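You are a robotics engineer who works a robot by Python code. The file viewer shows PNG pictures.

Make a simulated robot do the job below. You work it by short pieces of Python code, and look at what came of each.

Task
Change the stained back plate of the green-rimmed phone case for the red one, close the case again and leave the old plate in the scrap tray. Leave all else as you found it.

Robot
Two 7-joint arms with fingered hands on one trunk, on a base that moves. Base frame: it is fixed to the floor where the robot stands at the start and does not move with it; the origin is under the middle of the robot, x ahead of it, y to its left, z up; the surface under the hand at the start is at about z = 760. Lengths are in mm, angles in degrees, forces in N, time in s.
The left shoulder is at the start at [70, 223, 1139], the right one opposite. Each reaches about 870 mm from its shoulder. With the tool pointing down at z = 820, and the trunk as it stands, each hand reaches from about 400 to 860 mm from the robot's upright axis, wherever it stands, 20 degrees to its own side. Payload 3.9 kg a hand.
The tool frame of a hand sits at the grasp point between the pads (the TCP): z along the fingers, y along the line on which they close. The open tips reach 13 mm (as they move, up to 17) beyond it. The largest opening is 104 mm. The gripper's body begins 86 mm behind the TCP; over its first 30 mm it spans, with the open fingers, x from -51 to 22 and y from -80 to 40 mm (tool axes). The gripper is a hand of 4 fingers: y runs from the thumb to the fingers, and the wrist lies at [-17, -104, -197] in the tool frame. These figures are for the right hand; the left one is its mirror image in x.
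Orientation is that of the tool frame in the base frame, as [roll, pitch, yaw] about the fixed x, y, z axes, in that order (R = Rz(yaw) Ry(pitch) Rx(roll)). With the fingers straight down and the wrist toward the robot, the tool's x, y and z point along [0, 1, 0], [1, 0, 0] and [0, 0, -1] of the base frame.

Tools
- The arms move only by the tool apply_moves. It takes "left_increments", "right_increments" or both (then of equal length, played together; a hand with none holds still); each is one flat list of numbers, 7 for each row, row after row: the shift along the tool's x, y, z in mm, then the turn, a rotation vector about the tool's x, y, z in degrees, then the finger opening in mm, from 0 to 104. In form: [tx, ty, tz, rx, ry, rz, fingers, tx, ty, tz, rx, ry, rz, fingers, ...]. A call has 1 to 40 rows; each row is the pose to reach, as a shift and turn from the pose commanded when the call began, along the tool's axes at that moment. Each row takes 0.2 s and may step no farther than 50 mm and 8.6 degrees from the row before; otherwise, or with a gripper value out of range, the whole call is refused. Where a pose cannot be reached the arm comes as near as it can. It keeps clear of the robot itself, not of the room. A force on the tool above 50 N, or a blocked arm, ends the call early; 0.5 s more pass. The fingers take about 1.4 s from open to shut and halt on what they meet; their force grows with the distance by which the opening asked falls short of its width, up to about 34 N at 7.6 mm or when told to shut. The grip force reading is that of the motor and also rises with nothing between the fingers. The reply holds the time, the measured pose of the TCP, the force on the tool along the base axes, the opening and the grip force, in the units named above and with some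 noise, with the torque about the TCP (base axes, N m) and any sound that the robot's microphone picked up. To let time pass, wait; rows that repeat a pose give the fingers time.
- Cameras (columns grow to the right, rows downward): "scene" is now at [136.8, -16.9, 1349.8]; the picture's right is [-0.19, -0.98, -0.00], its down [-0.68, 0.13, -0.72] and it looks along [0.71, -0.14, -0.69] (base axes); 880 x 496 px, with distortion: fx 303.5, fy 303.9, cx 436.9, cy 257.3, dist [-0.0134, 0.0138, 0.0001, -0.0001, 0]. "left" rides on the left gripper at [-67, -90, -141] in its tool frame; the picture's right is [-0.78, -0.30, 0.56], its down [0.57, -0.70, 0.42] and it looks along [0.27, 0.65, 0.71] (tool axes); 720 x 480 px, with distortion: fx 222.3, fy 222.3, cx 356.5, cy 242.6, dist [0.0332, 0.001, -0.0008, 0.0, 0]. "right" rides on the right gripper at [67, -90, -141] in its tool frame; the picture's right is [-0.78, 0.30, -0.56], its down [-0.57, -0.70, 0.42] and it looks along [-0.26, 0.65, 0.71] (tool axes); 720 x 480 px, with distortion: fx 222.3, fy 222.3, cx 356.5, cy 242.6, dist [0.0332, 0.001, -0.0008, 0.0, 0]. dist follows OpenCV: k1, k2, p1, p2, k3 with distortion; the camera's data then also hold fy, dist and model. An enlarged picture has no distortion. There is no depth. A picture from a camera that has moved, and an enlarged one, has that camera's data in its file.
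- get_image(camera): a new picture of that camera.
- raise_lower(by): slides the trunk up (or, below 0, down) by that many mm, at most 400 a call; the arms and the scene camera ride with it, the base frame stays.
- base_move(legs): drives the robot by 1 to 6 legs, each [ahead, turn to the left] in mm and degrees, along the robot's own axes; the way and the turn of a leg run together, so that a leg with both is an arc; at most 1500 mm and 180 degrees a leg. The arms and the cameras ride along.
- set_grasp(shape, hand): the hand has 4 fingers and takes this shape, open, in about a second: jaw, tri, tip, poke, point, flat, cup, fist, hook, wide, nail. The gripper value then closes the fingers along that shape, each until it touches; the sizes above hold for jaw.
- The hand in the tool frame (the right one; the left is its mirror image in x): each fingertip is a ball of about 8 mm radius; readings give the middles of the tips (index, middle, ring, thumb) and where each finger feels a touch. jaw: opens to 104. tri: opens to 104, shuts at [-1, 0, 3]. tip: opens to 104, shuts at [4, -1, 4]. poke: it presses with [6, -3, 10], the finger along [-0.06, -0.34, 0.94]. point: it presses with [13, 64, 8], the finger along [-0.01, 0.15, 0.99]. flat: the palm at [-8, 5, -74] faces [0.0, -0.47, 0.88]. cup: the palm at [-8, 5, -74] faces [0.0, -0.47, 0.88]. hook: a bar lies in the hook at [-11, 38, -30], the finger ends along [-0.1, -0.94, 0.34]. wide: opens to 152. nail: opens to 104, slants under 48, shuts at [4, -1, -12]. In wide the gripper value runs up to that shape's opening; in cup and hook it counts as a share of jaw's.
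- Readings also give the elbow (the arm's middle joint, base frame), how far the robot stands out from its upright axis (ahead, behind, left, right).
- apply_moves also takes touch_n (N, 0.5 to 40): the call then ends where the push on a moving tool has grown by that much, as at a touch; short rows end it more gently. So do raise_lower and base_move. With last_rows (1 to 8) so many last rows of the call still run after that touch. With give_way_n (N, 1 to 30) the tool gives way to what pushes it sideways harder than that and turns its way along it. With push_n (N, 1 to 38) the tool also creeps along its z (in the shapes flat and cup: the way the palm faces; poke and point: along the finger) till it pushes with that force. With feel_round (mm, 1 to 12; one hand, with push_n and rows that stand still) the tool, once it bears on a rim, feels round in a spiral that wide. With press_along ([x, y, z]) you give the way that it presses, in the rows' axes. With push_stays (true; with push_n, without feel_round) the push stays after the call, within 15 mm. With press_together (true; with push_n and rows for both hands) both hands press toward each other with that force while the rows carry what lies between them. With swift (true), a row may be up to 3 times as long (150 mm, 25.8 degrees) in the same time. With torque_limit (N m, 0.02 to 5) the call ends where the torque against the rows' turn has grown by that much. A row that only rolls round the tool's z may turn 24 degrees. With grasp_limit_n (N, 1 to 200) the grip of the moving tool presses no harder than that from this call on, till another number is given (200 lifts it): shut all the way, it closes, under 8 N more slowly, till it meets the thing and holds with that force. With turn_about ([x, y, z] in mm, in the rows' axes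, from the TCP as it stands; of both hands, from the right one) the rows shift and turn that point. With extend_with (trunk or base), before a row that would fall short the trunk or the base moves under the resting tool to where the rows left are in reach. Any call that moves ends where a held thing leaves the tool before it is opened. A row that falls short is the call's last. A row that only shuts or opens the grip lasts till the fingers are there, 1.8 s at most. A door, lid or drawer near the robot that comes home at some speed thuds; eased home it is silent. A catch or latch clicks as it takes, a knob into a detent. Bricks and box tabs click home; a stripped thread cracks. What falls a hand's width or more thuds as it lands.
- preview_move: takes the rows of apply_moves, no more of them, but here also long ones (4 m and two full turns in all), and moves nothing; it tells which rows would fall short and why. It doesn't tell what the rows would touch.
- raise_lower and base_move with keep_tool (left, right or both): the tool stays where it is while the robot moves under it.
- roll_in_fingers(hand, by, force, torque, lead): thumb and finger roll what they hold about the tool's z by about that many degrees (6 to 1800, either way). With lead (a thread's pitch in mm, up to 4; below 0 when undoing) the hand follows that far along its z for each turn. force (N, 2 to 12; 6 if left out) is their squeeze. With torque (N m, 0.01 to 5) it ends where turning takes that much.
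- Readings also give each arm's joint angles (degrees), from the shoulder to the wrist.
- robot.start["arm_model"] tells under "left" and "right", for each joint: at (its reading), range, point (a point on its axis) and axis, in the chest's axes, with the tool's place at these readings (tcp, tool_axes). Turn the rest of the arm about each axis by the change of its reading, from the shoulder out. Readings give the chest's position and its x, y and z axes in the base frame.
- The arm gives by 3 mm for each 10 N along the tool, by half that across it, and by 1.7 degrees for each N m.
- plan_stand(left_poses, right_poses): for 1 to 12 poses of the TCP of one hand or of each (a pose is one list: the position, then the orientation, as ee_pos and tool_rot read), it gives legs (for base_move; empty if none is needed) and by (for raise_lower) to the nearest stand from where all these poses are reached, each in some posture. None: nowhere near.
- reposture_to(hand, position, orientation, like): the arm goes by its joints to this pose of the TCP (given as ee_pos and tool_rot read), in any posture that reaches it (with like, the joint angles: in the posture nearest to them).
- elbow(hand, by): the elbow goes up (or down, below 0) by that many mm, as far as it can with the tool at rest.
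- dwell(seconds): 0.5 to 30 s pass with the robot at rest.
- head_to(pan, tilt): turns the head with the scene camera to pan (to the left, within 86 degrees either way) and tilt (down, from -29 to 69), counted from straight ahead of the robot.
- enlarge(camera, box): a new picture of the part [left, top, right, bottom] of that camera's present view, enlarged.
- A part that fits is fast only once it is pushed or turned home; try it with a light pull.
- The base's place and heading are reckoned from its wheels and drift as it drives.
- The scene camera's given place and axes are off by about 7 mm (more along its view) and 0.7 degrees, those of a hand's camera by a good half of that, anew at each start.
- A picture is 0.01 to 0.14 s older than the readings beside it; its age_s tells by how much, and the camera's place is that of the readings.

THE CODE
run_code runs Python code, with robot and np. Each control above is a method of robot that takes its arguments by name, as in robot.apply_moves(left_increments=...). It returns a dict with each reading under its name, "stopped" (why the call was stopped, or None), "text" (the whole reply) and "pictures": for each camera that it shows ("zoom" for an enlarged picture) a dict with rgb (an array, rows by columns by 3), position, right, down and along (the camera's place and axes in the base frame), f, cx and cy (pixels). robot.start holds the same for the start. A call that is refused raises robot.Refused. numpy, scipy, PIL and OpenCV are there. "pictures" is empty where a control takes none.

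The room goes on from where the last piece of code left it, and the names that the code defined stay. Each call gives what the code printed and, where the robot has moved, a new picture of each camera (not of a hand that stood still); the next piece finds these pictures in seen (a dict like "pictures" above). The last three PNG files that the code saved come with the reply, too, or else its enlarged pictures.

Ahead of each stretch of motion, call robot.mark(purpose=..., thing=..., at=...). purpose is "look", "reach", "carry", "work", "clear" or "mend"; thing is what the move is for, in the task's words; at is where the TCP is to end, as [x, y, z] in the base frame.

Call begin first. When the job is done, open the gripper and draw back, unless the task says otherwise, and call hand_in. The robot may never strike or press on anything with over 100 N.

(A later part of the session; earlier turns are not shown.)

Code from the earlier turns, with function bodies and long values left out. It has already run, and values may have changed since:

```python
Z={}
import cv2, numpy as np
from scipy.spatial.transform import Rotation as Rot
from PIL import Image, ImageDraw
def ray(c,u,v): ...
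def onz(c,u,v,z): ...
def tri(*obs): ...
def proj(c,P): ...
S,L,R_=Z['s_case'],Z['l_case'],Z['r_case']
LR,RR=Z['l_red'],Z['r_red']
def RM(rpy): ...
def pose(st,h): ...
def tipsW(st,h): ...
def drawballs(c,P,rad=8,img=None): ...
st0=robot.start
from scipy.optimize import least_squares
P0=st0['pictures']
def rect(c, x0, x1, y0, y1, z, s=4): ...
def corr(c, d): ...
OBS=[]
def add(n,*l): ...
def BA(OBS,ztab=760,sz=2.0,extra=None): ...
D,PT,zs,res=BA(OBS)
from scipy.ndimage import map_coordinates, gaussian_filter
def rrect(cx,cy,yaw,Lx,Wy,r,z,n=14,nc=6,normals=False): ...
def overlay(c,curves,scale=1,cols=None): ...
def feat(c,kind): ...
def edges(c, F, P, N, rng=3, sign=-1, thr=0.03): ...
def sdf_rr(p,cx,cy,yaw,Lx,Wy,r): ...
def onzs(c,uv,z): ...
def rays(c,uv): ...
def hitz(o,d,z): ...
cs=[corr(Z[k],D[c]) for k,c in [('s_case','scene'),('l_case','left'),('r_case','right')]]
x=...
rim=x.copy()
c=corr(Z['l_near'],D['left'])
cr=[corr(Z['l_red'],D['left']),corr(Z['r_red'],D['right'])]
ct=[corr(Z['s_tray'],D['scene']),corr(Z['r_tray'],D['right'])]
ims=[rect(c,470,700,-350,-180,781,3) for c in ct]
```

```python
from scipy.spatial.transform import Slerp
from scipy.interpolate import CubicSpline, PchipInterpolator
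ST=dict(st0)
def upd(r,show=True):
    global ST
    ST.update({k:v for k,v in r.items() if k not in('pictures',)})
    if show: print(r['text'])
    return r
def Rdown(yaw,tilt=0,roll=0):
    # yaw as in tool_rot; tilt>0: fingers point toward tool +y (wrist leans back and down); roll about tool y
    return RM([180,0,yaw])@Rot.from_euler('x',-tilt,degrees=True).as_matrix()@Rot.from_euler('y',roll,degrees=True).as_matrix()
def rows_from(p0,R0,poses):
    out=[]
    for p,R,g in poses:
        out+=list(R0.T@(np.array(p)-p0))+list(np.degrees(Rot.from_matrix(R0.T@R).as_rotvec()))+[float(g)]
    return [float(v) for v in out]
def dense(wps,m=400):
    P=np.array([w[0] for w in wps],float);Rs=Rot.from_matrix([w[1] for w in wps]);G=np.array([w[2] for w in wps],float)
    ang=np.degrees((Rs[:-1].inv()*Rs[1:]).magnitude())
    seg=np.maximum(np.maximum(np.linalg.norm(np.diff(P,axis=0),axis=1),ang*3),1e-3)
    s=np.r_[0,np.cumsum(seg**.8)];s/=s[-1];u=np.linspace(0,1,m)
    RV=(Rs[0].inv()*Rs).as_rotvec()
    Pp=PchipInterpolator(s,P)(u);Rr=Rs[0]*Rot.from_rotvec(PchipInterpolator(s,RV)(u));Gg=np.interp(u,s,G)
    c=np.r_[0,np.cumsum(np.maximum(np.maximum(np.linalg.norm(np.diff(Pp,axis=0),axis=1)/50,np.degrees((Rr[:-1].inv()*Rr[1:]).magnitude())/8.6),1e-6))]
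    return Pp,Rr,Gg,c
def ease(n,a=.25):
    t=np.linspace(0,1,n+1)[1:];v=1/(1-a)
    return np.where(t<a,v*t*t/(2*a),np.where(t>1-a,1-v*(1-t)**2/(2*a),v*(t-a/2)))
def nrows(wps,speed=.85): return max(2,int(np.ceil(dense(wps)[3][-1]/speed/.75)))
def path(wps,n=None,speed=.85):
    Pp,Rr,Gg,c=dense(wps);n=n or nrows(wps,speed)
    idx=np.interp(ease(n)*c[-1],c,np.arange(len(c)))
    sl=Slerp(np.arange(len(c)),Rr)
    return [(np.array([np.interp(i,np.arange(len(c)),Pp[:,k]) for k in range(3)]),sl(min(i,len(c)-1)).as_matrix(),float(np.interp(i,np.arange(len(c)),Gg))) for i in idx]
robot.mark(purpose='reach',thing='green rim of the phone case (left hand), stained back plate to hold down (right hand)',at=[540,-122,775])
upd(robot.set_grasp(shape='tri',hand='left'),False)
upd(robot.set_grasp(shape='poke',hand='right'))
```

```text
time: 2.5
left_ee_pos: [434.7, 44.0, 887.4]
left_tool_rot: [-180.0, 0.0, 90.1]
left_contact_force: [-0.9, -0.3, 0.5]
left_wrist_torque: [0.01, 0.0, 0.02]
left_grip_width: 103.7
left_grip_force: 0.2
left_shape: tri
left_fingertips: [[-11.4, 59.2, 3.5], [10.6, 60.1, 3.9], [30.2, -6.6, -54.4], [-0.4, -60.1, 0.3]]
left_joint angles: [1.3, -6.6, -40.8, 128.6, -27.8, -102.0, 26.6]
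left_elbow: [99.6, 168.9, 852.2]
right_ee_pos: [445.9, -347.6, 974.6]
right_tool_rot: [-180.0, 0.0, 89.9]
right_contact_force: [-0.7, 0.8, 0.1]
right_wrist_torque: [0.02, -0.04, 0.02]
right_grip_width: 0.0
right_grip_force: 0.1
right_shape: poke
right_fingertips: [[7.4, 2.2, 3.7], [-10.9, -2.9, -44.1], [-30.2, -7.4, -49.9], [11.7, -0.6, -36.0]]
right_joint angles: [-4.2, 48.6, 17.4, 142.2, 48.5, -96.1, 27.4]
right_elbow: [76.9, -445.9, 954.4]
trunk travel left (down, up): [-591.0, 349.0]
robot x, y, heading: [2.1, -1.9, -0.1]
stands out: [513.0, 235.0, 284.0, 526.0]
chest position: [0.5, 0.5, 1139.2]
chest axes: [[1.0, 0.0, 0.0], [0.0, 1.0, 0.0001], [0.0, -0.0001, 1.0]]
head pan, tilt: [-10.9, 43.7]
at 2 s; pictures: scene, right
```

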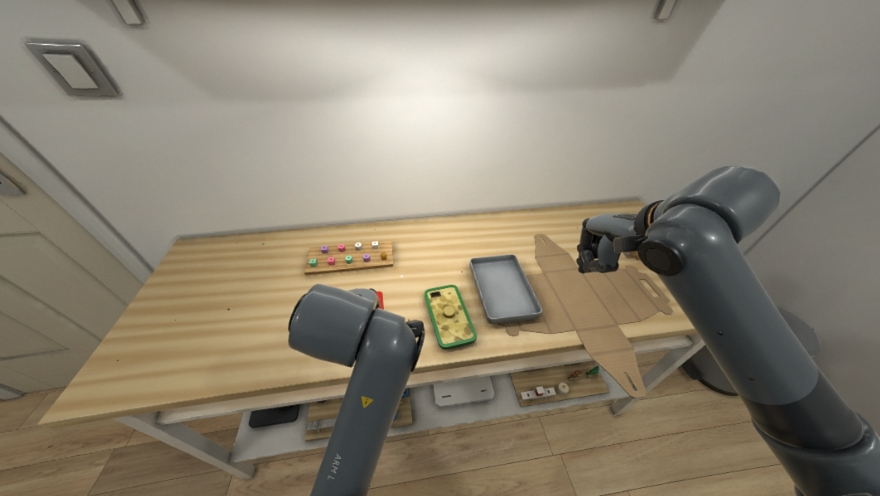

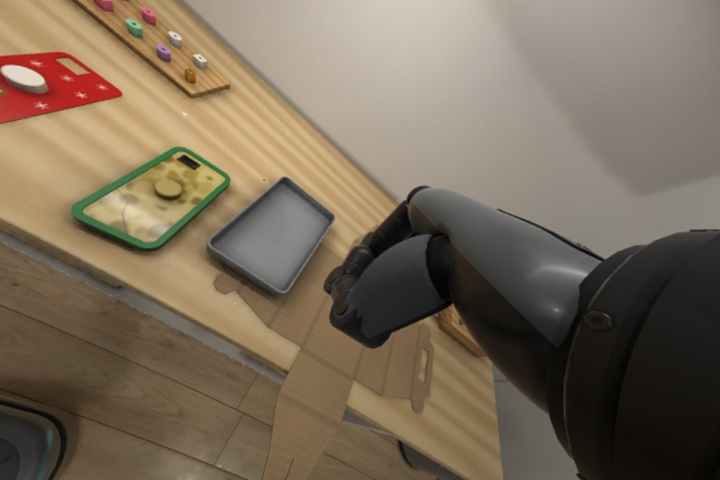

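```python
a=robot.enlarge(camera='scene',box=[560,200,690,290])
pl,Rl=pose(ST,'left');pr,Rr=pose(ST,'right')
C0=np.array([532.5,-122.8,0]);yaw0=3.7;ex=np.array([np.cos(np.radians(yaw0)),np.sin(np.radians(yaw0)),0]);ey=np.array([-ex[1],ex[0],0]);ez=np.array([0,0,1.])
tipR=np.array([7.4,2.2,3.7])
def prev(L=None,Rw=None):
    kw={}
    if L is not None: kw['left_increments']=rows_from(*pose(ST,'left'),L)
    if Rw is not None: kw['right_increments']=rows_from(*pose(ST,'right'),Rw)
    try: return robot.preview_move(**kw)['text']
    except robot.Refused as e: return 'REF '+str(e)
for dg,dp,zp,phi,tilt in [(10,-5,783.3,10,40),(25,-5,783.3,10,40),(40,-5,783.3,10,40),(10,-30,772,10,30),(25,-30,772,10,30)]:
    RL=Rdown(yaw0);pL=C0+dg*ex+ez*776
    RR_=Rdown(90+phi,tilt);pR=C0+dp*ex+ez*(zp+8)-RR_@tipR
    print(dg,dp,phi,tilt,prev([(pL+ez*50,RL,104),(pL+ez*0,RL,100),(pL,RL,86),(pL+ez*15,RL,86)],[(pR+[-60,-20,50],RR_,0),(pR+[-30,-10,20],RR_,0),(pR,RR_,0),(pR,RR_,0)]))
```

```text
10 -5 10 40 right hand would fall short: row 1, 2, 3, 4 (row 1: the arm would meet the robot's body; short by 185.0 mm and 32.0 degrees; another posture of the arm reaches the last pose; with extend_with the robot looks for a place from which the rows are in reach)
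left fingertips at the last pose, as now bent (base frame): [[535.0, -182.0, 789.0], [558.0, -181.0, 788.0], [573.0, -113.0, 846.0], [539.0, -62.0, 791.0]]
right fingertips at the last pose, as now bent (base frame): [[528.0, -122.0, 792.0], [496.0, -146.0, 825.0], [493.0, -166.0, 827.0], [499.0, -123.0, 820.0]]
25 -5 10 40 right hand would fall short: row 1, 2, 3, 4 (row 1: the arm would meet the robot's body; short by 185.0 mm and 32.0 degrees; another posture of the arm reaches the last pose; with extend_with the robot looks for a place from which the rows are in reach)
left fingertips at the last pose, as now bent (base frame): [[550.0, -181.0, 789.0], [573.0, -180.0, 788.0], [588.0, -112.0, 846.0], [554.0, -61.0, 791.0]]
right fingertips at the last pose, as now bent (base frame): [[528.0, -122.0, 792.0], [496.0, -146.0, 825.0], [493.0, -166.0, 827.0], [499.0, -123.0, 820.0]]
40 -5 10 40 right hand would fall short: row 1, 2, 3, 4 (row 1: the arm would meet the robot's body; short by 185.0 mm and 32.0 degrees; another posture of the arm reaches the last pose; with extend_with the robot looks for a place from which the rows are in reach)
left fingertips at the last pose, as now bent (base frame): [[565.0, -180.0, 789.0], [588.0, -180.0, 788.0], [602.0, -112.0, 846.0], [569.0, -61.0, 791.0]]
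right fingertips at the last pose, as now bent (base frame): [[528.0, -122.0, 792.0], [496.0, -146.0, 825.0], [493.0, -166.0, 827.0], [499.0, -123.0, 820.0]]
10 -30 10 30 right hand would fall short: row 1, 2, 3, 4 (row 1: the arm would meet the robot's body; short by 184.0 mm and 24.0 degrees; another posture of the arm reaches the last pose; with extend_with the robot looks for a place from which the rows are in reach)
left fingertips at the last pose, as now bent (base frame): [[535.0, -182.0, 789.0], [558.0, -181.0, 788.0], [573.0, -113.0, 846.0], [539.0, -62.0, 791.0]]
right fingertips at the last pose, as now bent (base frame): [[503.0, -124.0, 781.0], [477.0, -147.0, 819.0], [474.0, -167.0, 822.0], [479.0, -123.0, 813.0]]
25 -30 10 30 right hand would fall short: row 1, 2, 3, 4 (row 1: the arm would meet the robot's body; short by 184.0 mm and 24.0 degrees; another posture of the arm reaches the last pose; with extend_with the robot looks for a place from which the rows are in reach)
left fingertips at the last pose, as now bent (base frame): [[550.0, -181.0, 789.0], [573.0, -180.0, 788.0], [588.0, -112.0, 846.0], [554.0, -61.0, 791.0]]
right fingertips at the last pose, as now bent (base frame): [[503.0, -124.0, 781.0], [477.0, -147.0, 819.0], [474.0, -167.0, 822.0], [479.0, -123.0, 813.0]]
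at 2 s; pictures: scene, 020_zoom.png
```

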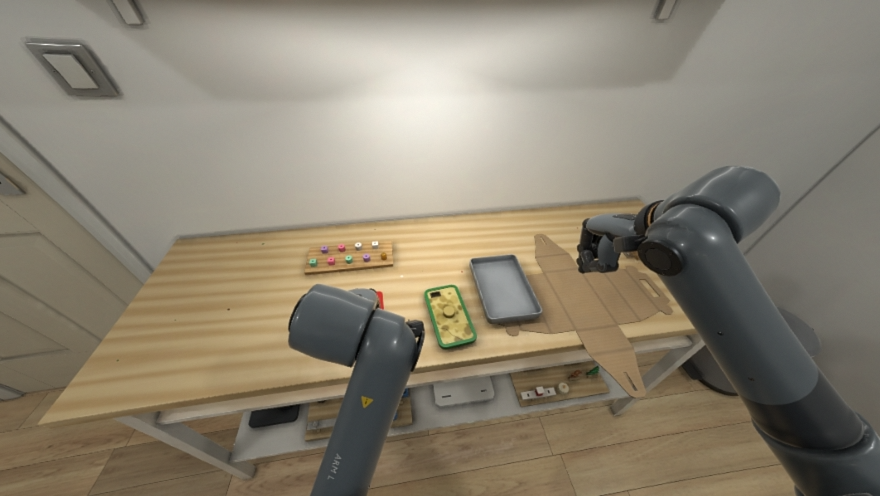

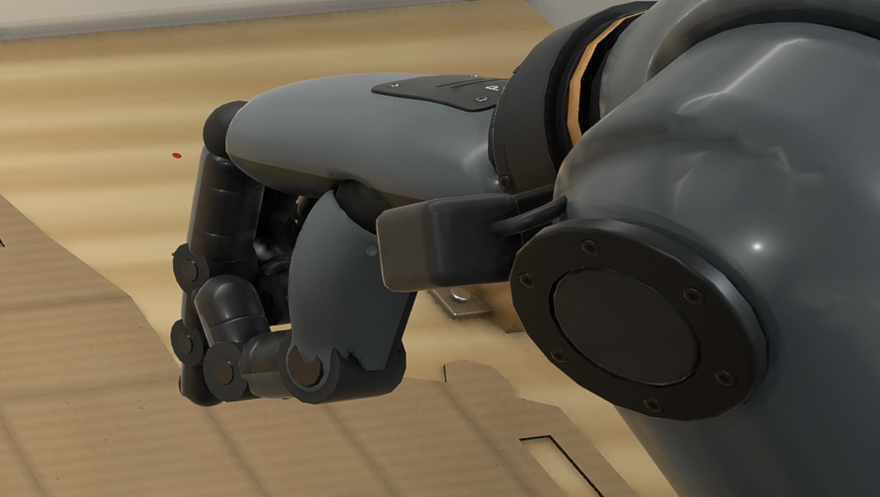

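```python
Z['s_poke']=a['pictures']['zoom']
c=corr(Z['s_poke'],D['scene'])
pr,Rr=pose(ST,'right')
def on_toolx(c,u,v,p,R,x):
    o,d=ray(c,u,v);o=R.T@(o-p);d=R.T@d;return o+d*(x-o[0])/d[0]
for n,uv,x in [('thumbMCP',(305,368),20),('thumbIP',(225,370),20),('idx MCP',(225,125),12),('idx PIP',(187,270),20),('idx DIP',(183,343),18),('tip',(200,385),7),('thumb tip',(222,300),12)]:
    print(n,on_toolx(c,*uv,pr,Rr,x))
def first(t): return t.split('\n')[0][:260]
for phi in (0,20,40):
  for tilt in (0,15,30):
    RR_=Rdown(90+phi,tilt);pR=C0-5*ex+ez*(783.3+8)-RR_@tipR
    print(phi,tilt,first(prev(None,[(pR+[-20,-20,50],RR_,0),(pR,RR_,0)])))
```

```text
thumbMCP [ 20.   -39.84 -40.78]
thumbIP [ 20.   -14.96 -14.78]
idx MCP [ 12.    33.97 -69.34]
idx PIP [ 20.    15.59 -28.21]
idx DIP [18.    6.59 -4.79]
tip [ 7.    3.74 13.57]
thumb tip [ 12.     5.78 -23.17]
0 0 every row is in reach
0 15 every row is in reach
0 30 every row is in reach
20 0 every row is in reach
20 15 every row is in reach
20 30 every row is in reach
40 0 every row is in reach
40 15 every row is in reach
40 30 every row is in reach
at 2 s; pictures: scene
```

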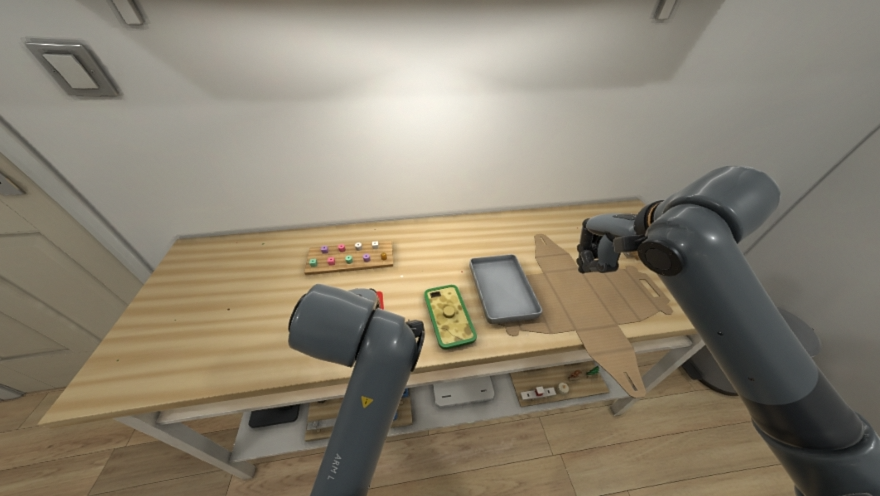

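```python
RL=Rdown(yaw0)
for phi,tilt in [(0,30),(15,30),(30,30),(15,38),(30,38)]:
  for dg in (5,15,25,35,50):
    pL=C0+dg*ex+ez*776
    RR_=Rdown(90+phi,tilt);pR=C0-5*ex+ez*(783.3+8)-RR_@tipR
    t=prev([(pL+ez*60,RL,104),(pL,RL,100),(pL,RL,86),(pL+ez*15,RL,86)],[(pR+[-10,-120,70],RR_,0),(pR+[-20,-20,20],RR_,0),(pR,RR_,0),(pR,RR_,0)])
    print(phi,tilt,dg,[l[:200] for l in t.split('\n') if 'fingertips' not in l])
```

```text
0 30 5 ['every row is in reach']
0 30 15 ['every row is in reach']
0 30 25 ['every row is in reach']
0 30 35 ['every row is in reach']
0 30 50 ['every row is in reach']
15 30 5 ['every row is in reach']
15 30 15 ['every row is in reach']
15 30 25 ['every row is in reach']
15 30 35 ['every row is in reach']
15 30 50 ['every row is in reach']
30 30 5 ['every row is in reach']
30 30 15 ['every row is in reach']
30 30 25 ['every row is in reach']
30 30 35 ['every row is in reach']
30 30 50 ['every row is in reach']
15 38 5 ['every row is in reach']
15 38 15 ['every row is in reach']
15 38 25 ['every row is in reach']
15 38 35 ['every row is in reach']
15 38 50 ['every row is in reach']
30 38 5 ['every row is in reach']
30 38 15 ['every row is in reach']
30 38 25 ['every row is in reach']
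30 38 35 ['every row is in reach']
30 38 50 ['every row is in reach']
at 2 s; pictures: scene
```

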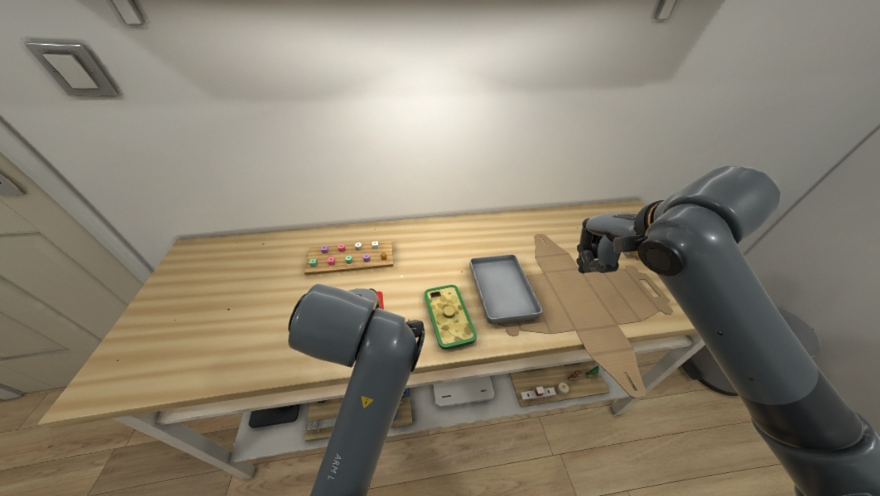

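```python
def spheres(h,shape,g):
    Sx=[(-17,-104,-197,55),(-17,-70,-150,42),(-15,-30,-105,33),(-28,5,-90,22),(0,5,-90,22),(67,-90,-141,28),(5,-35,-80,22)]
    for x in (12,-11,-35): Sx.append((x,34,-75,12))
    if shape=='poke':
        Sx+=[(10,20,-35,10),(8,10,-12,9),(7,2,4,8),(-11,22,-32,10),(-33,18,-38,10),(15,-42,-45,13),(15,-16,-22,10)]
    else:
        w=g/2+8
        for x in (11,-11): Sx+=[(x,w,4,8),(x,w+3,-18,10),(x,(w+34)/2+10,-42,11)]
        Sx+=[(0,-w,2,8),(0,-w-2,-22,11),(3,-(w+35)/2-8,-50,14),(-33,18,-38,10)]
    A=np.array(Sx,float)
    if h=='left': A[:,0]*=-1
    return A
def clear(Lp,Rp,ls,rs):
    out=[]
    for (pl,Rl,gl),(pr,Rr,gr) in zip(Lp,Rp):
        A=spheres('left',ls,gl);B=spheres('right',rs,gr)
        a=pl+A[:,:3]@Rl.T;b=pr+B[:,:3]@Rr.T
        out.append((np.linalg.norm(a[:,None]-b[None],axis=2)-A[:,3:4]-B[None,:,3]).min())
    return np.array(out)
RL=Rdown(yaw0,tilt=-1.5);pL=C0+15*ex+ez*776
RP=Rdown(90+4,30);pP=C0-27*ex+ez*(772+8)-RP@tipR
print('work clearance',clear([(pL,RL,85),(pL+15*ez,RL,85)],[(pP,RP,0)]*2,'tri','poke'))
pl,Rl=pose(ST,'left');pr,Rr=pose(ST,'right')
wl=[(pl,Rl,104),(pL+[-18,30,75],Rdown(22),100),(pL+32*ez,RL,98)]
wr=[(pr,Rr,0),(pP+[-12,-95,95],Rdown(94,18),0),(pP+[-8,-3,32],RP,0)]
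n=max(nrows(wl),nrows(wr));Lp=path(wl,n);Rp=path(wr,n)
print(n,clear(Lp,Rp,'tri','poke'))
print(prev(Lp,Rp))
```

```text
work clearance [19.76 18.11]
16 [213.   204.46 190.71 172.39 152.69 134.32 117.43 102.48  90.39  63.47  38.08  24.99  20.61  24.49  26.76  27.69]
every row is in reach
left fingertips at the last pose, as now bent (base frame): [[540.0, -181.0, 804.0], [563.0, -181.0, 803.0], [578.0, -114.0, 863.0], [544.0, -62.0, 809.0]]
right fingertips at the last pose, as now bent (base frame): [[498.0, -127.0, 813.0], [470.0, -147.0, 851.0], [465.0, -166.0, 854.0], [474.0, -124.0, 845.0]]
at 2 s; pictures: scene
```

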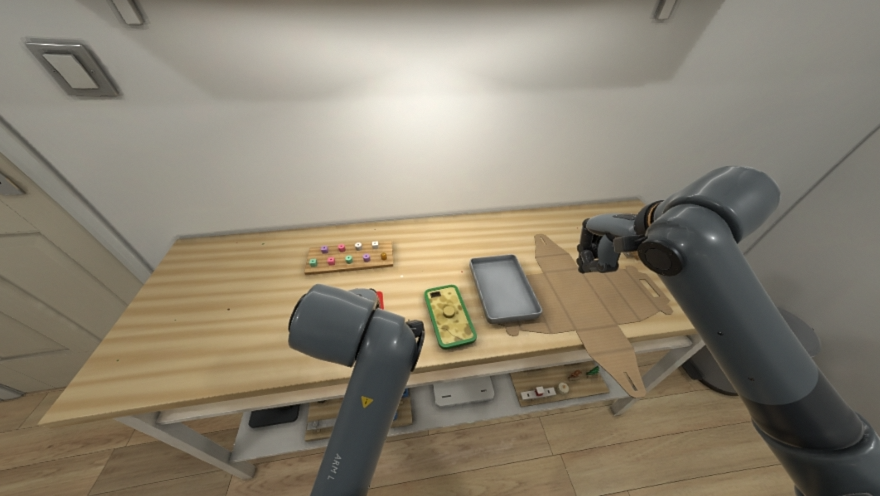

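```python
RL=Rdown(yaw0,tilt=1.7)
wl=[(pl,Rl,104),(pL+[-18,30,75],Rdown(22,1.3),100),(pL+32*ez,RL,98)]
Lp=path(wl,n)
CMD={}
def go(L=None,Rw=None,show=True,base=None,**kw):
    k={}
    for h,Pth in (('left',L),('right',Rw)):
        if Pth is not None:
            b=(base or {}).get(h) or pose(ST,h)
            k[h+'_increments']=rows_from(*b,Pth);CMD[h]=(Pth[-1][0],Pth[-1][1])
    r=robot.apply_moves(**k,**kw);upd(r,False)
    if show: brief(r)
    return r
def brief(r):
    skip=('trunk travel','robot x','stands out','chest axes','head pan','elbow','_shape')
    print('\n'.join(l for l in r['text'].split('\n') if not any(s in l[:16] for s in skip)))
robot.mark(purpose='reach',thing='green rim of the phone case (left hand), stained back plate to hold down (right hand)',at=[float(v) for v in pL])
r=go(Lp,Rp)
```

```text
time: 6.2
left_ee_pos: [547.8, -121.0, 808.1]
left_tool_rot: [178.4, 0.1, 3.5]
left_contact_force: [-0.4, 1.0, 0.5]
left_wrist_torque: [0.04, 0.02, 0.02]
left_grip_width: 96.3
left_grip_force: 0.0
left_fingertips: [[-11.6, 56.9, 3.7], [11.4, 57.3, 4.5], [30.2, -6.6, -54.4], [-0.6, -58.1, 1.8]]
left_joint angles: [46.7, 13.0, -45.0, 83.8, 62.3, -70.2, -30.1]
right_ee_pos: [492.4, -132.7, 815.0]
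right_tool_rot: [150.0, -0.2, 94.1]
right_contact_force: [-0.1, -0.3, 0.2]
right_wrist_torque: [0.0, -0.01, -0.02]
right_grip_width: 0.0
right_grip_force: 0.0
right_fingertips: [[7.6, -0.1, 3.1], [-10.3, -3.7, -44.8], [-30.0, -6.9, -54.3], [7.3, -3.3, -39.7]]
right_joint angles: [-17.8, 20.4, -32.6, 124.8, -33.5, -42.9, 45.4]
left joints allow a turn about the tool's z of: [60.0, -90.0]
right joints allow a turn about the tool's z of: [30.0, -180.0]
chest position: [0.6, 0.7, 1139.7]
at 6 s; pictures: scene, right, left
```

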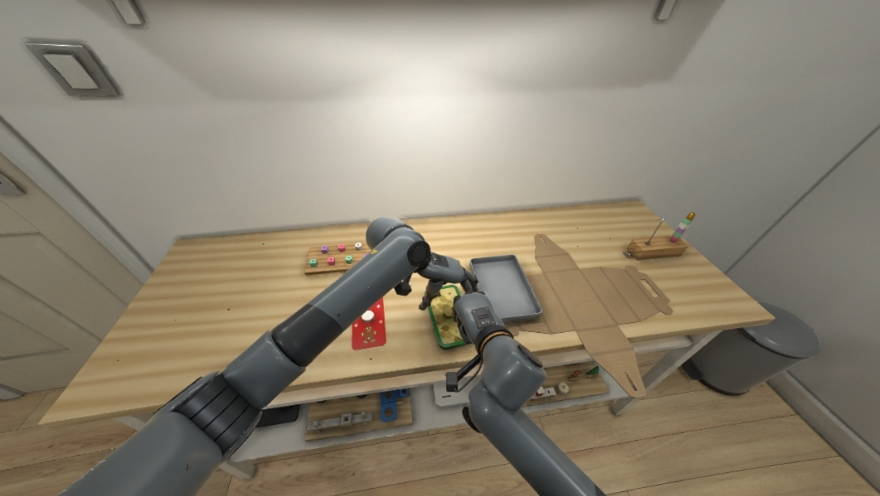

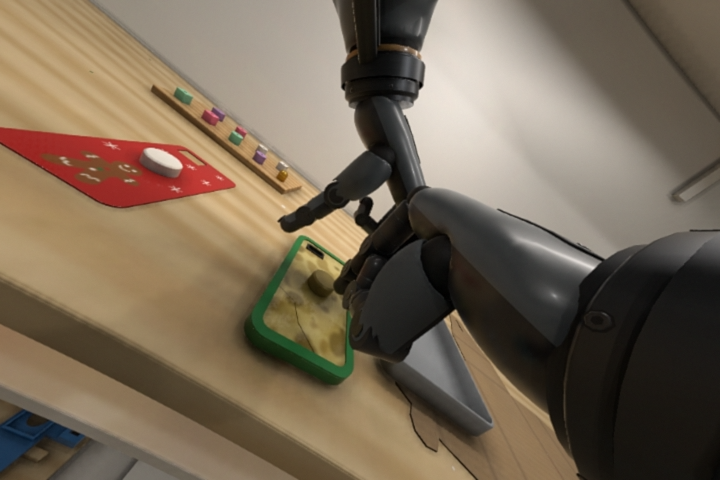

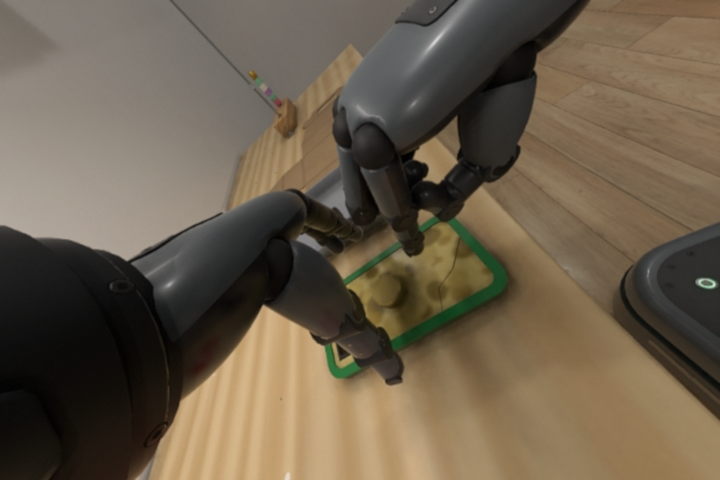

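```python
st1=dict(ST)
def zoom(cam,box): return robot.enlarge(camera=cam,box=[int(round(v)) for v in box])['pictures']['zoom']
Z['l1']=zoom('left',[315,215,525,385]);Z['r1']=zoom('right',[225,225,405,395]);Z['s1_red']=zoom('scene',[320,280,430,360])
Z['r1_red']=zoom('right',[20,110,250,230])
def marks(c,pts,im):
    d=ImageDraw.Draw(im)
    s=im.width/c['rgb'].shape[1]
    for n,p in pts.items():
        u,v=(proj(c,p)[0]+.5)*s-.5
        if 0<u<im.width and 0<v<im.height: d.ellipse([u-3,v-3,u+3,v+3],outline=(255,0,0));d.text((u+5,v),n,fill=(255,255,255))
    return im
cur=[rrect(*rim[:6],rim[6]),rrect(*rim[:6],rim[7])]
for k,cam,fn in [('l1','left','a.png'),('r1','right','b.png'),('r1_red','right','c.png')]:
    c=corr(Z[k],D[cam]);marks(c,PT,overlay(c,cur,1.5)).save(fn);print(c['rgb'].shape)
```

```text
(482, 720, 3)
(482, 720, 3)
(482, 720, 3)
at 6 s; pictures: a.png, b.png, c.png
```

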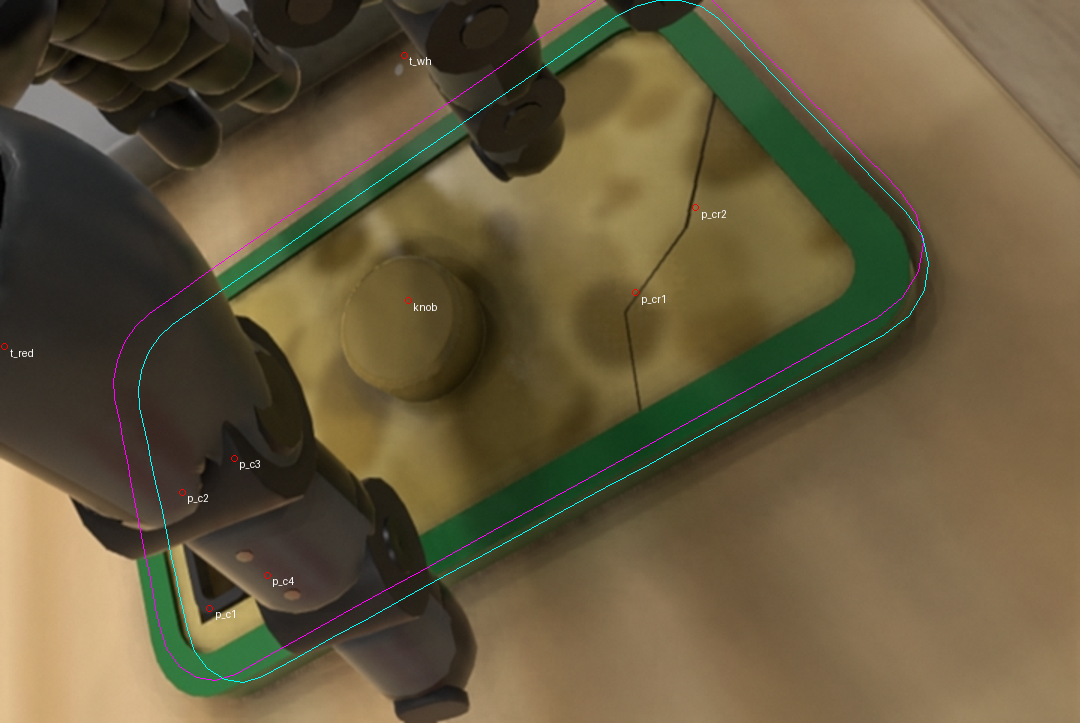

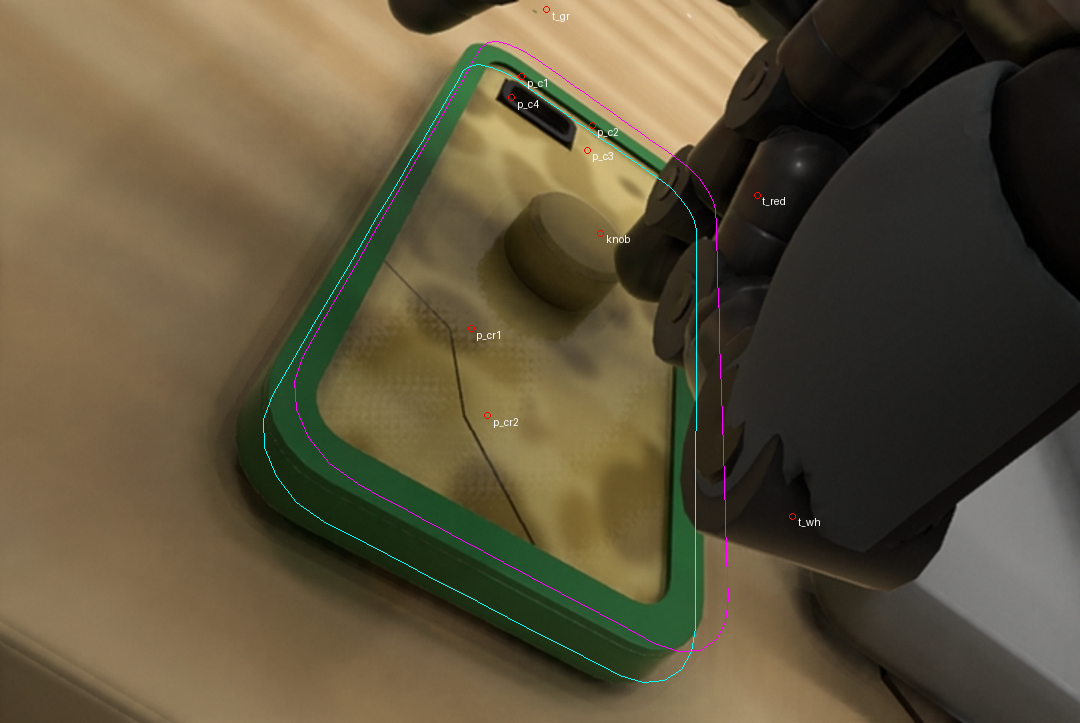

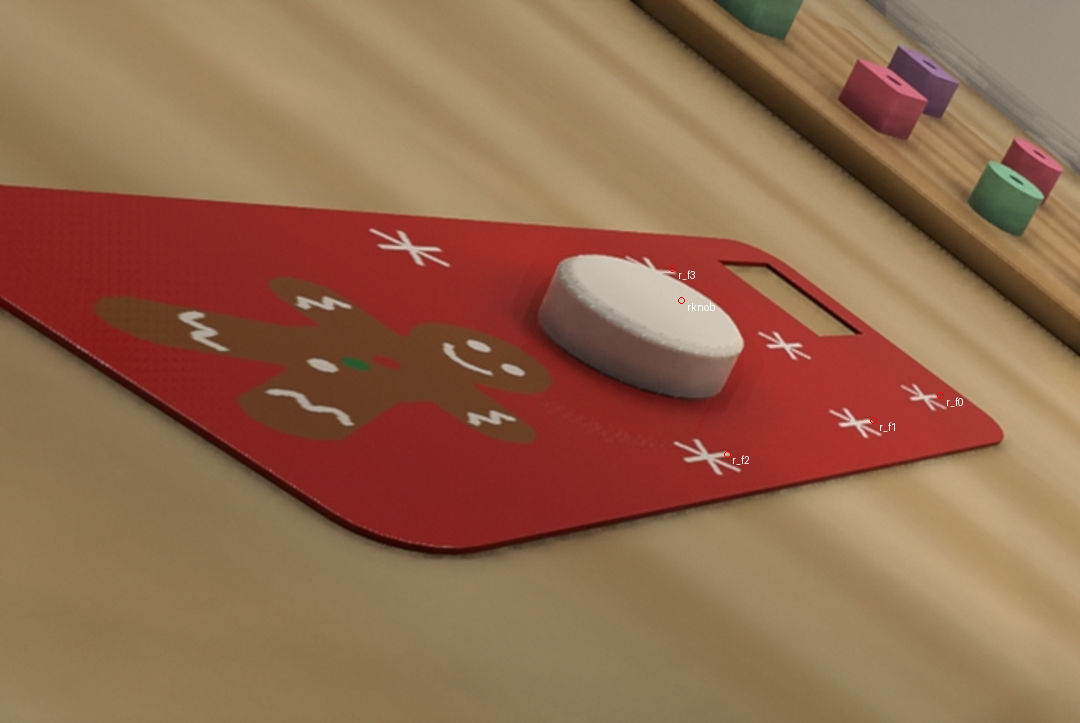

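```python
def q(u,v,s=1.5): return ((u+.5)/s-.5,(v+.5)/s-.5)
add('p_cr1',('left',Z['l1'],*q(625,313)),('right',Z['r1'],*q(451,329)))
add('p_cr2',('left',Z['l1'],*q(686.5,227)),('right',Z['r1'],*q(464.5,416)))
add('t_wh',('left',Z['l1'],*q(398.5,70)))
add('p_c1',('left',Z['l1'],*q(201,623)))
add('p_c3',('right',Z['r1'],*q(571,151)));add('p_c4',('right',Z['r1'],*q(496,99)))
add('t_gr',('right',Z['r1'],*q(535,11)))
add('r_f0',('right',Z['r1_red'],*q(923,397)));add('r_f1',('right',Z['r1_red'],*q(855,423)));add('r_f2',('right',Z['r1_red'],*q(707.5,457)))
Image.fromarray(Z['s1_red']['rgb']).save('c.png')
D,PT,zs,res=BA(OBS,sz=5)
print(D,zs);print(np.abs(res).max(1))
for k,v in PT.items(): print(k,v)
```

```text
{'scene': array([-1.72,  1.  , -8.17, -0.18,  0.16, -0.2 ]), 'left': array([-0.98, -1.87,  0.37,  0.03, -0.34, -0.03]), 'right': array([ 3.45,  2.9 ,  5.17,  0.45,  0.21, -0.06])} [757.7  768.88 759.17]
[1.04 0.32 0.5  0.31 0.2  0.83 0.14 0.26 0.47 0.57 0.42 0.19 0.09 0.81 0.4  0.66 1.75 0.78 0.28 1.39 0.21 0.96 0.37 0.34 0.33 0.5  1.   0.47 0.28
 0.27 0.57 0.16 0.26 0.56 0.41 0.95 0.05 0.11 0.83 0.79 0.45 0.4  0.48 0.22 0.33 0.29 0.36 0.33 0.68 0.62 0.54 0.23 0.08 0.55 0.58 0.12 0.05 0.62
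 0.28 0.26]
knob [ 536.94 -123.62  780.36]
p_c1 [606.18 -90.28 768.96]
p_c2 [ 608.05 -115.88  768.82]
p_c3 [ 592.55 -117.11  768.77]
p_c4 [590.57 -91.1  768.95]
p_cr1 [ 498.31 -108.18  768.87]
p_cr2 [ 480.94 -117.43  768.91]
r_f0 [629.18  42.88 759.17]
r_f1 [597.21  38.13 759.17]
r_f2 [552.15  35.48 759.17]
r_f3 [599.66  87.29 759.16]
rknob [566.38  61.91 771.52]
t_big [686.11 -28.1  757.72]
t_gr [695.27 -85.52 757.67]
t_red [ 672.39 -190.47  757.69]
t_w2 [ 454.96 -284.13  757.7 ]
t_wh [ 521.26 -200.17  757.7 ]
at 6 s; pictures: c.png
```

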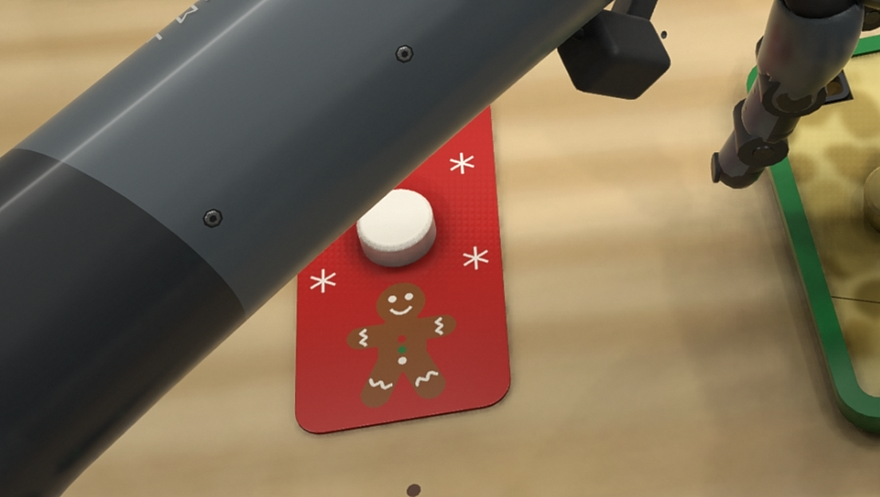

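```python
add('r_f1',('scene',Z['s1_red'],461.5,163));add('r_f2',('scene',Z['s1_red'],475.5,258.5))
add('r_f4',('scene',Z['s1_red'],323,280.5),('left',LR,187,313),('right',Z['r1_red'],*q(409,247.5)))
D,PT,zs,res=BA(OBS,sz=5)
print(D,zs,np.abs(res).max());print(PT['knob'],PT['rknob'])
def fitrim(cs,x,its=3,rng=3):
    x=np.array(x,float)
    for it in range(its):
        data=[];din=[]
        for c in cs:
            F=feat(c,'green')
            P,N=rrect(*x[:6],x[6],normals=True);far=np.einsum('ij,ij->i',N,P-c['position'])/np.linalg.norm(P-c['position'],axis=1)
            e=edges(c,F,P[far>.1],N[far>.1],rng)
            if e: data.append((6,*rays(c,[q[1] for q in e])))
            P,N=rrect(*x[:6],x[7],normals=True)
            e=edges(c,F,P[far<-.3],N[far<-.3],rng,thr=.02)
            if e: data.append((7,*rays(c,[q[1] for q in e])))
            P,N=rrect(*x[:3],*x[8:11],x[6],normals=True);far=np.einsum('ij,ij->i',N,P-c['position'])/np.linalg.norm(P-c['position'],axis=1)
            e=edges(c,F,P[far<-.05],N[far<-.05],rng,sign=1)
            if e: din.append(rays(c,[q[1] for q in e]))
        f=lambda y: np.concatenate([sdf_rr(hitz(o,d,y[k]),*y[:6]) for k,o,d in data]+[sdf_rr(hitz(o,d,y[6]),*y[:3],*y[8:11]) for o,d in din])
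        s=least_squares(f,x,loss='soft_l1',f_scale=.2);x=s.x
    return x,np.median(np.abs(s.fun))
cs=[corr(Z[k],D[c]) for k,c in [('s_case','scene'),('l_case','left'),('r_case','right'),('l1','left'),('r1','right')]]
x=rim.copy();x[:2]=PT['knob'][:2];x[6:8]+=zs[1]-772
rim,e=fitrim(cs,x);print(rim,e)
print(tipsW(ST,'left'),tipsW(ST,'right'))
```

```text
{'scene': array([-1.15,  0.31, -8.43, -0.23,  0.12, -0.16]), 'left': array([-0.92, -1.89,  0.3 ,  0.01, -0.36, -0.05]), 'right': array([ 3.38,  3.  ,  5.26,  0.49,  0.21, -0.08])} [757.79 768.93 759.29] 1.7577597226785997
[ 536.93 -123.54  780.42] [566.25  61.97 771.58]
[ 537.48 -123.43    3.85  166.32   86.54   16.17  770.59  760.94  150.75   71.1     8.33] 0.10046109899471034
[[ 539.7  -178.58  806.01]
 [ 562.68 -177.6   805.18]
 [ 577.54 -111.05  862.24]
 [ 543.65  -63.12  804.68]] [[ 493.32 -125.01  812.29]
 [ 467.61 -144.93  851.91]
 [ 461.51 -165.14  858.47]
 [ 469.24 -127.16  847.76]]
at 6 s; pictures: none, as the robot has not moved
```

```python
C0=np.array([537.4,-123.5,0]);yaw0=3.85;ex=np.array([np.cos(np.radians(yaw0)),np.sin(np.radians(yaw0)),0]);ey=np.array([-ex[1],ex[0],0])
RL=Rdown(yaw0,tilt=1.2);pL=C0+12*ex+ez*771
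tipR=np.array(ST['right_fingertips'][0]);pP=C0-28*ex+ez*(768.9+8)-RP@tipR
pl,Rl=pose(ST,'left');pr,Rr=pose(ST,'right')
print(clear([(pL,RL,85),(pL+12*ez,RL,85)],[(pP,RP,0)]*2,'tri','poke'))
Lp=[(pL+ez*dz+(pl-pL)*[1,1,0]*w,RL,98) for dz,w in [(30,.6),(22,.2),(14,0),(8,0),(4,0),(2,0),(0,0),(-2,0),(-4,0),(-6,0),(-4,0)]]
Rp=[(pP+ez*dz+(pr-pP)*[1,1,0]*w,RP,0) for dz,w in [(29,.75),(22,.45),(15,.15),(9,0),(6,0),(5,0),(5,0),(5,0),(5,0),(5,0),(5,0)]]
robot.mark(purpose='reach',thing='green rim of the phone case',at=[float(v) for v in pL])
r=go(Lp,Rp,touch_n=2.5,last_rows=1)
print(r['stopped']);print(tipsW(ST,'left'),tipsW(ST,'right')[0])
```

```text
[15.21 14.73]
time: 9.5
left_ee_pos: [549.1, -122.5, 772.8]
left_tool_rot: [178.8, -0.2, 4.0]
left_contact_force: [-0.4, 1.2, 0.0]
left_wrist_torque: [0.02, 0.0, 0.04]
left_grip_width: 96.3
left_grip_force: 0.1
left_fingertips: [[-11.6, 56.9, 3.7], [11.4, 57.3, 4.5], [30.2, -6.6, -54.4], [-0.6, -58.1, 1.8]]
left_joint angles: [47.2, 13.4, -49.6, 80.1, 63.5, -64.7, -30.9]
right_ee_pos: [509.5, -135.7, 784.7]
right_tool_rot: [150.2, 0.2, 94.2]
right_contact_force: [-0.4, -0.8, -0.2]
right_wrist_torque: [-0.01, 0.01, 0.01]
right_grip_width: 0.0
right_grip_force: 0.1
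right_fingertips: [[7.6, -0.1, 3.1], [-10.3, -3.7, -44.8], [-30.0, -6.9, -54.3], [7.3, -3.3, -39.7]]
right_joint angles: [-16.1, 18.5, -31.4, 117.9, -35.0, -38.6, 46.9]
left joints allow a turn about the tool's z of: [50.0, -80.0]
right joints allow a turn about the tool's z of: [30.0, -100.0]
a touch in row 10; it went on from row 11
chest position: [0.2, -0.9, 1137.7]
None
[[ 541.51 -180.13  770.25]
 [ 564.49 -178.95  769.54]
 [ 578.5  -112.69  827.15]
 [ 544.46  -64.63  769.78]] [ 510.39 -128.02  781.93]
at 10 s; pictures: scene, right, left
```

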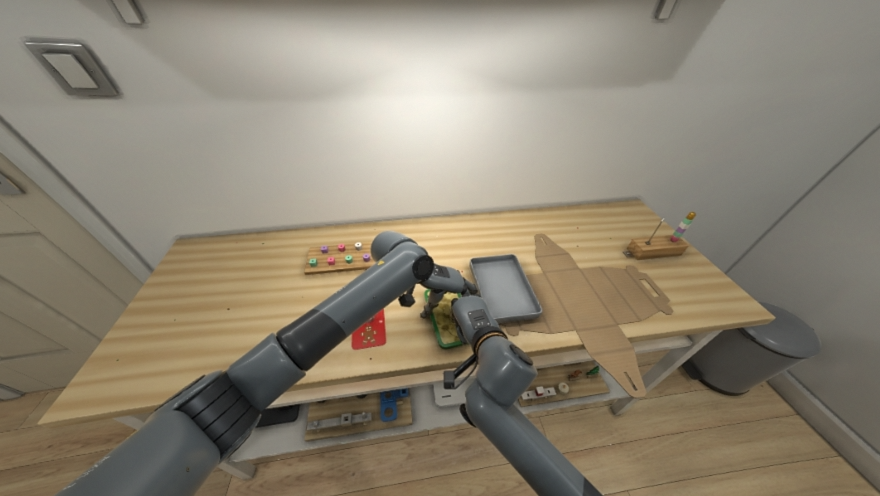

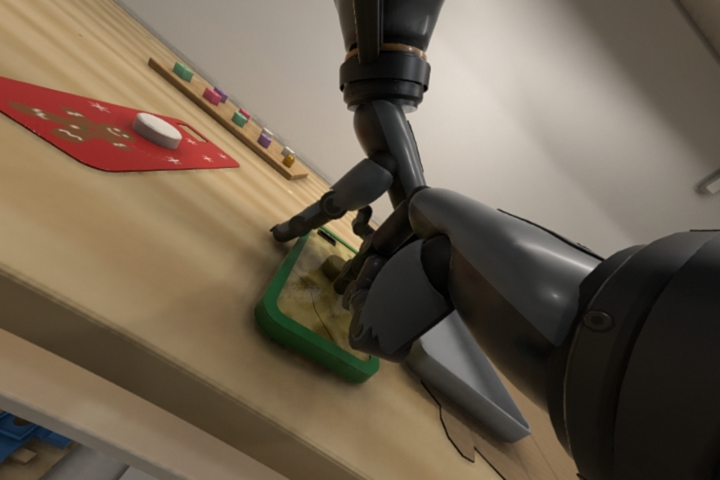

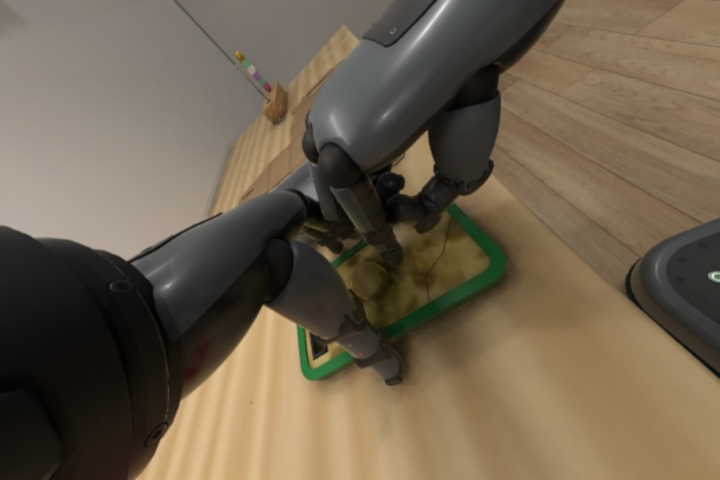

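```python
st2=dict(ST)
Z['r2']=zoom('right',[240,195,360,275]);Z['l2']=zoom('left',[285,195,525,400]);Z['r2b']=zoom('right',[225,215,405,395])
c=corr(Z['r2'],D['right']);cur=[rrect(*rim[:6],rim[6]),rrect(*rim[:6],rim[7])]
c2=dict(c);c2['rgb']=np.clip((c['rgb']/255.)**.6*255,0,255).astype(np.uint8)
drawballs(c2,tipsW(ST,'left')[[3]],img=overlay(c2,cur)).save('a.png')
c=corr(Z['l2'],D['left']);c2=dict(c);c2['rgb']=np.clip((c['rgb']/255.)**.6*255,0,255).astype(np.uint8)
drawballs(c2,np.vstack([tipsW(ST,'left')[[0,1,3]],tipsW(ST,'right')[[0]]]),img=overlay(c2,cur)).save('b.png')
c=corr(Z['r2b'],D['right']);overlay(c,cur).save('c.png')
```

```text
at 10 s; pictures: a.png, b.png, c.png
```

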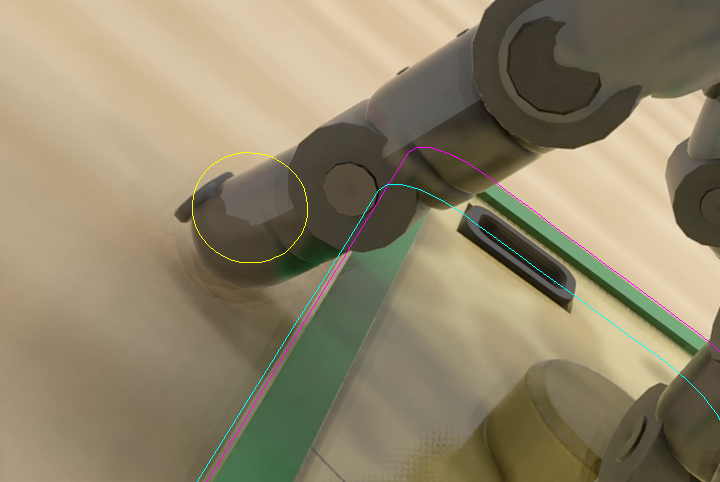

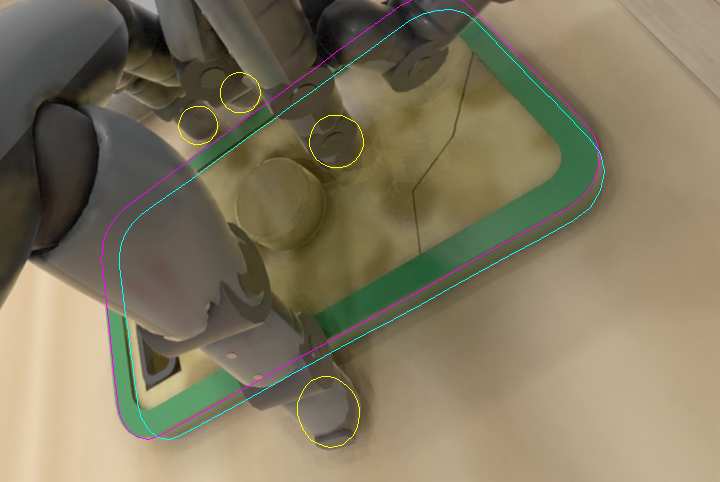

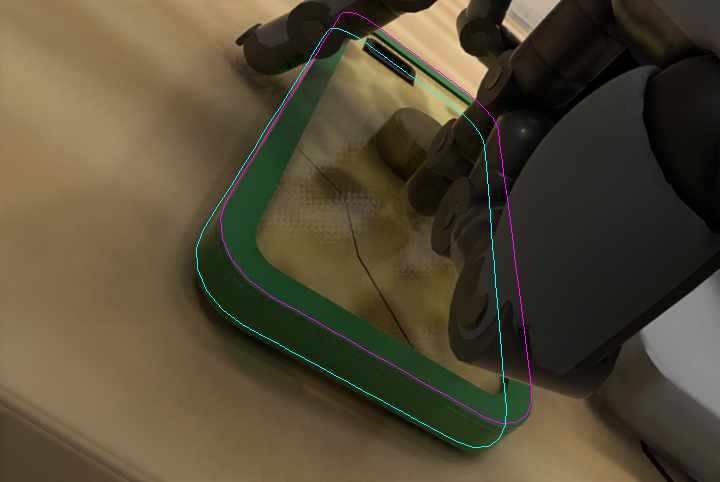

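```python
pl,Rl=pose(ST,'left')
robot.mark(purpose='reach',thing='green rim of the phone case',at=[float(v) for v in pl])
r=go([(pl,Rl,0)])
print(tipsW(ST,'left'))
```

```text
time: 10.6
left_ee_pos: [549.3, -122.4, 772.8]
left_tool_rot: [178.8, -0.2, 4.0]
left_contact_force: [-1.3, 0.4, -0.8]
left_mean force: [0.01, 0.16, 0.08]
left_wrist_torque: [0.0, -0.02, 0.01]
left_grip_width: 82.2
left_grip_force: 23.5
left_fingertips: [[-10.6, 46.8, 3.5], [10.5, 44.9, 4.1], [30.2, -6.6, -54.4], [0.6, -57.5, 2.5]]
left_touch: [-, [11.4, 37.1, 4.4], -, [-0.9, -47.8, -0.9]]
left_joint angles: [47.3, 13.4, -49.6, 80.0, 63.5, -64.7, -30.9]
right_ee_pos: [509.5, -135.8, 784.7]
right_tool_rot: [150.2, 0.2, 94.2]
right_contact_force: [0.5, -0.4, 0.1]
right_mean force: [0.19, -0.05, -0.23]
right_wrist_torque: [0.03, 0.0, -0.02]
right_grip_width: 0.0
right_grip_force: 0.1
right_fingertips: [[7.6, -0.1, 3.1], [-10.3, -3.7, -44.8], [-30.0, -6.9, -54.3], [7.3, -3.3, -39.7]]
right_joint angles: [-16.1, 18.5, -31.4, 117.9, -35.0, -38.6, 46.9]
left joints allow a turn about the tool's z of: [50.0, -80.0]
chest position: [0.3, -1.0, 1137.7]
[[ 542.   -169.89  770.24]
 [ 562.92 -166.53  769.68]
 [ 578.7  -112.59  827.15]
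 [ 545.9   -65.06  769.1 ]]
at 11 s; pictures: scene, left
```

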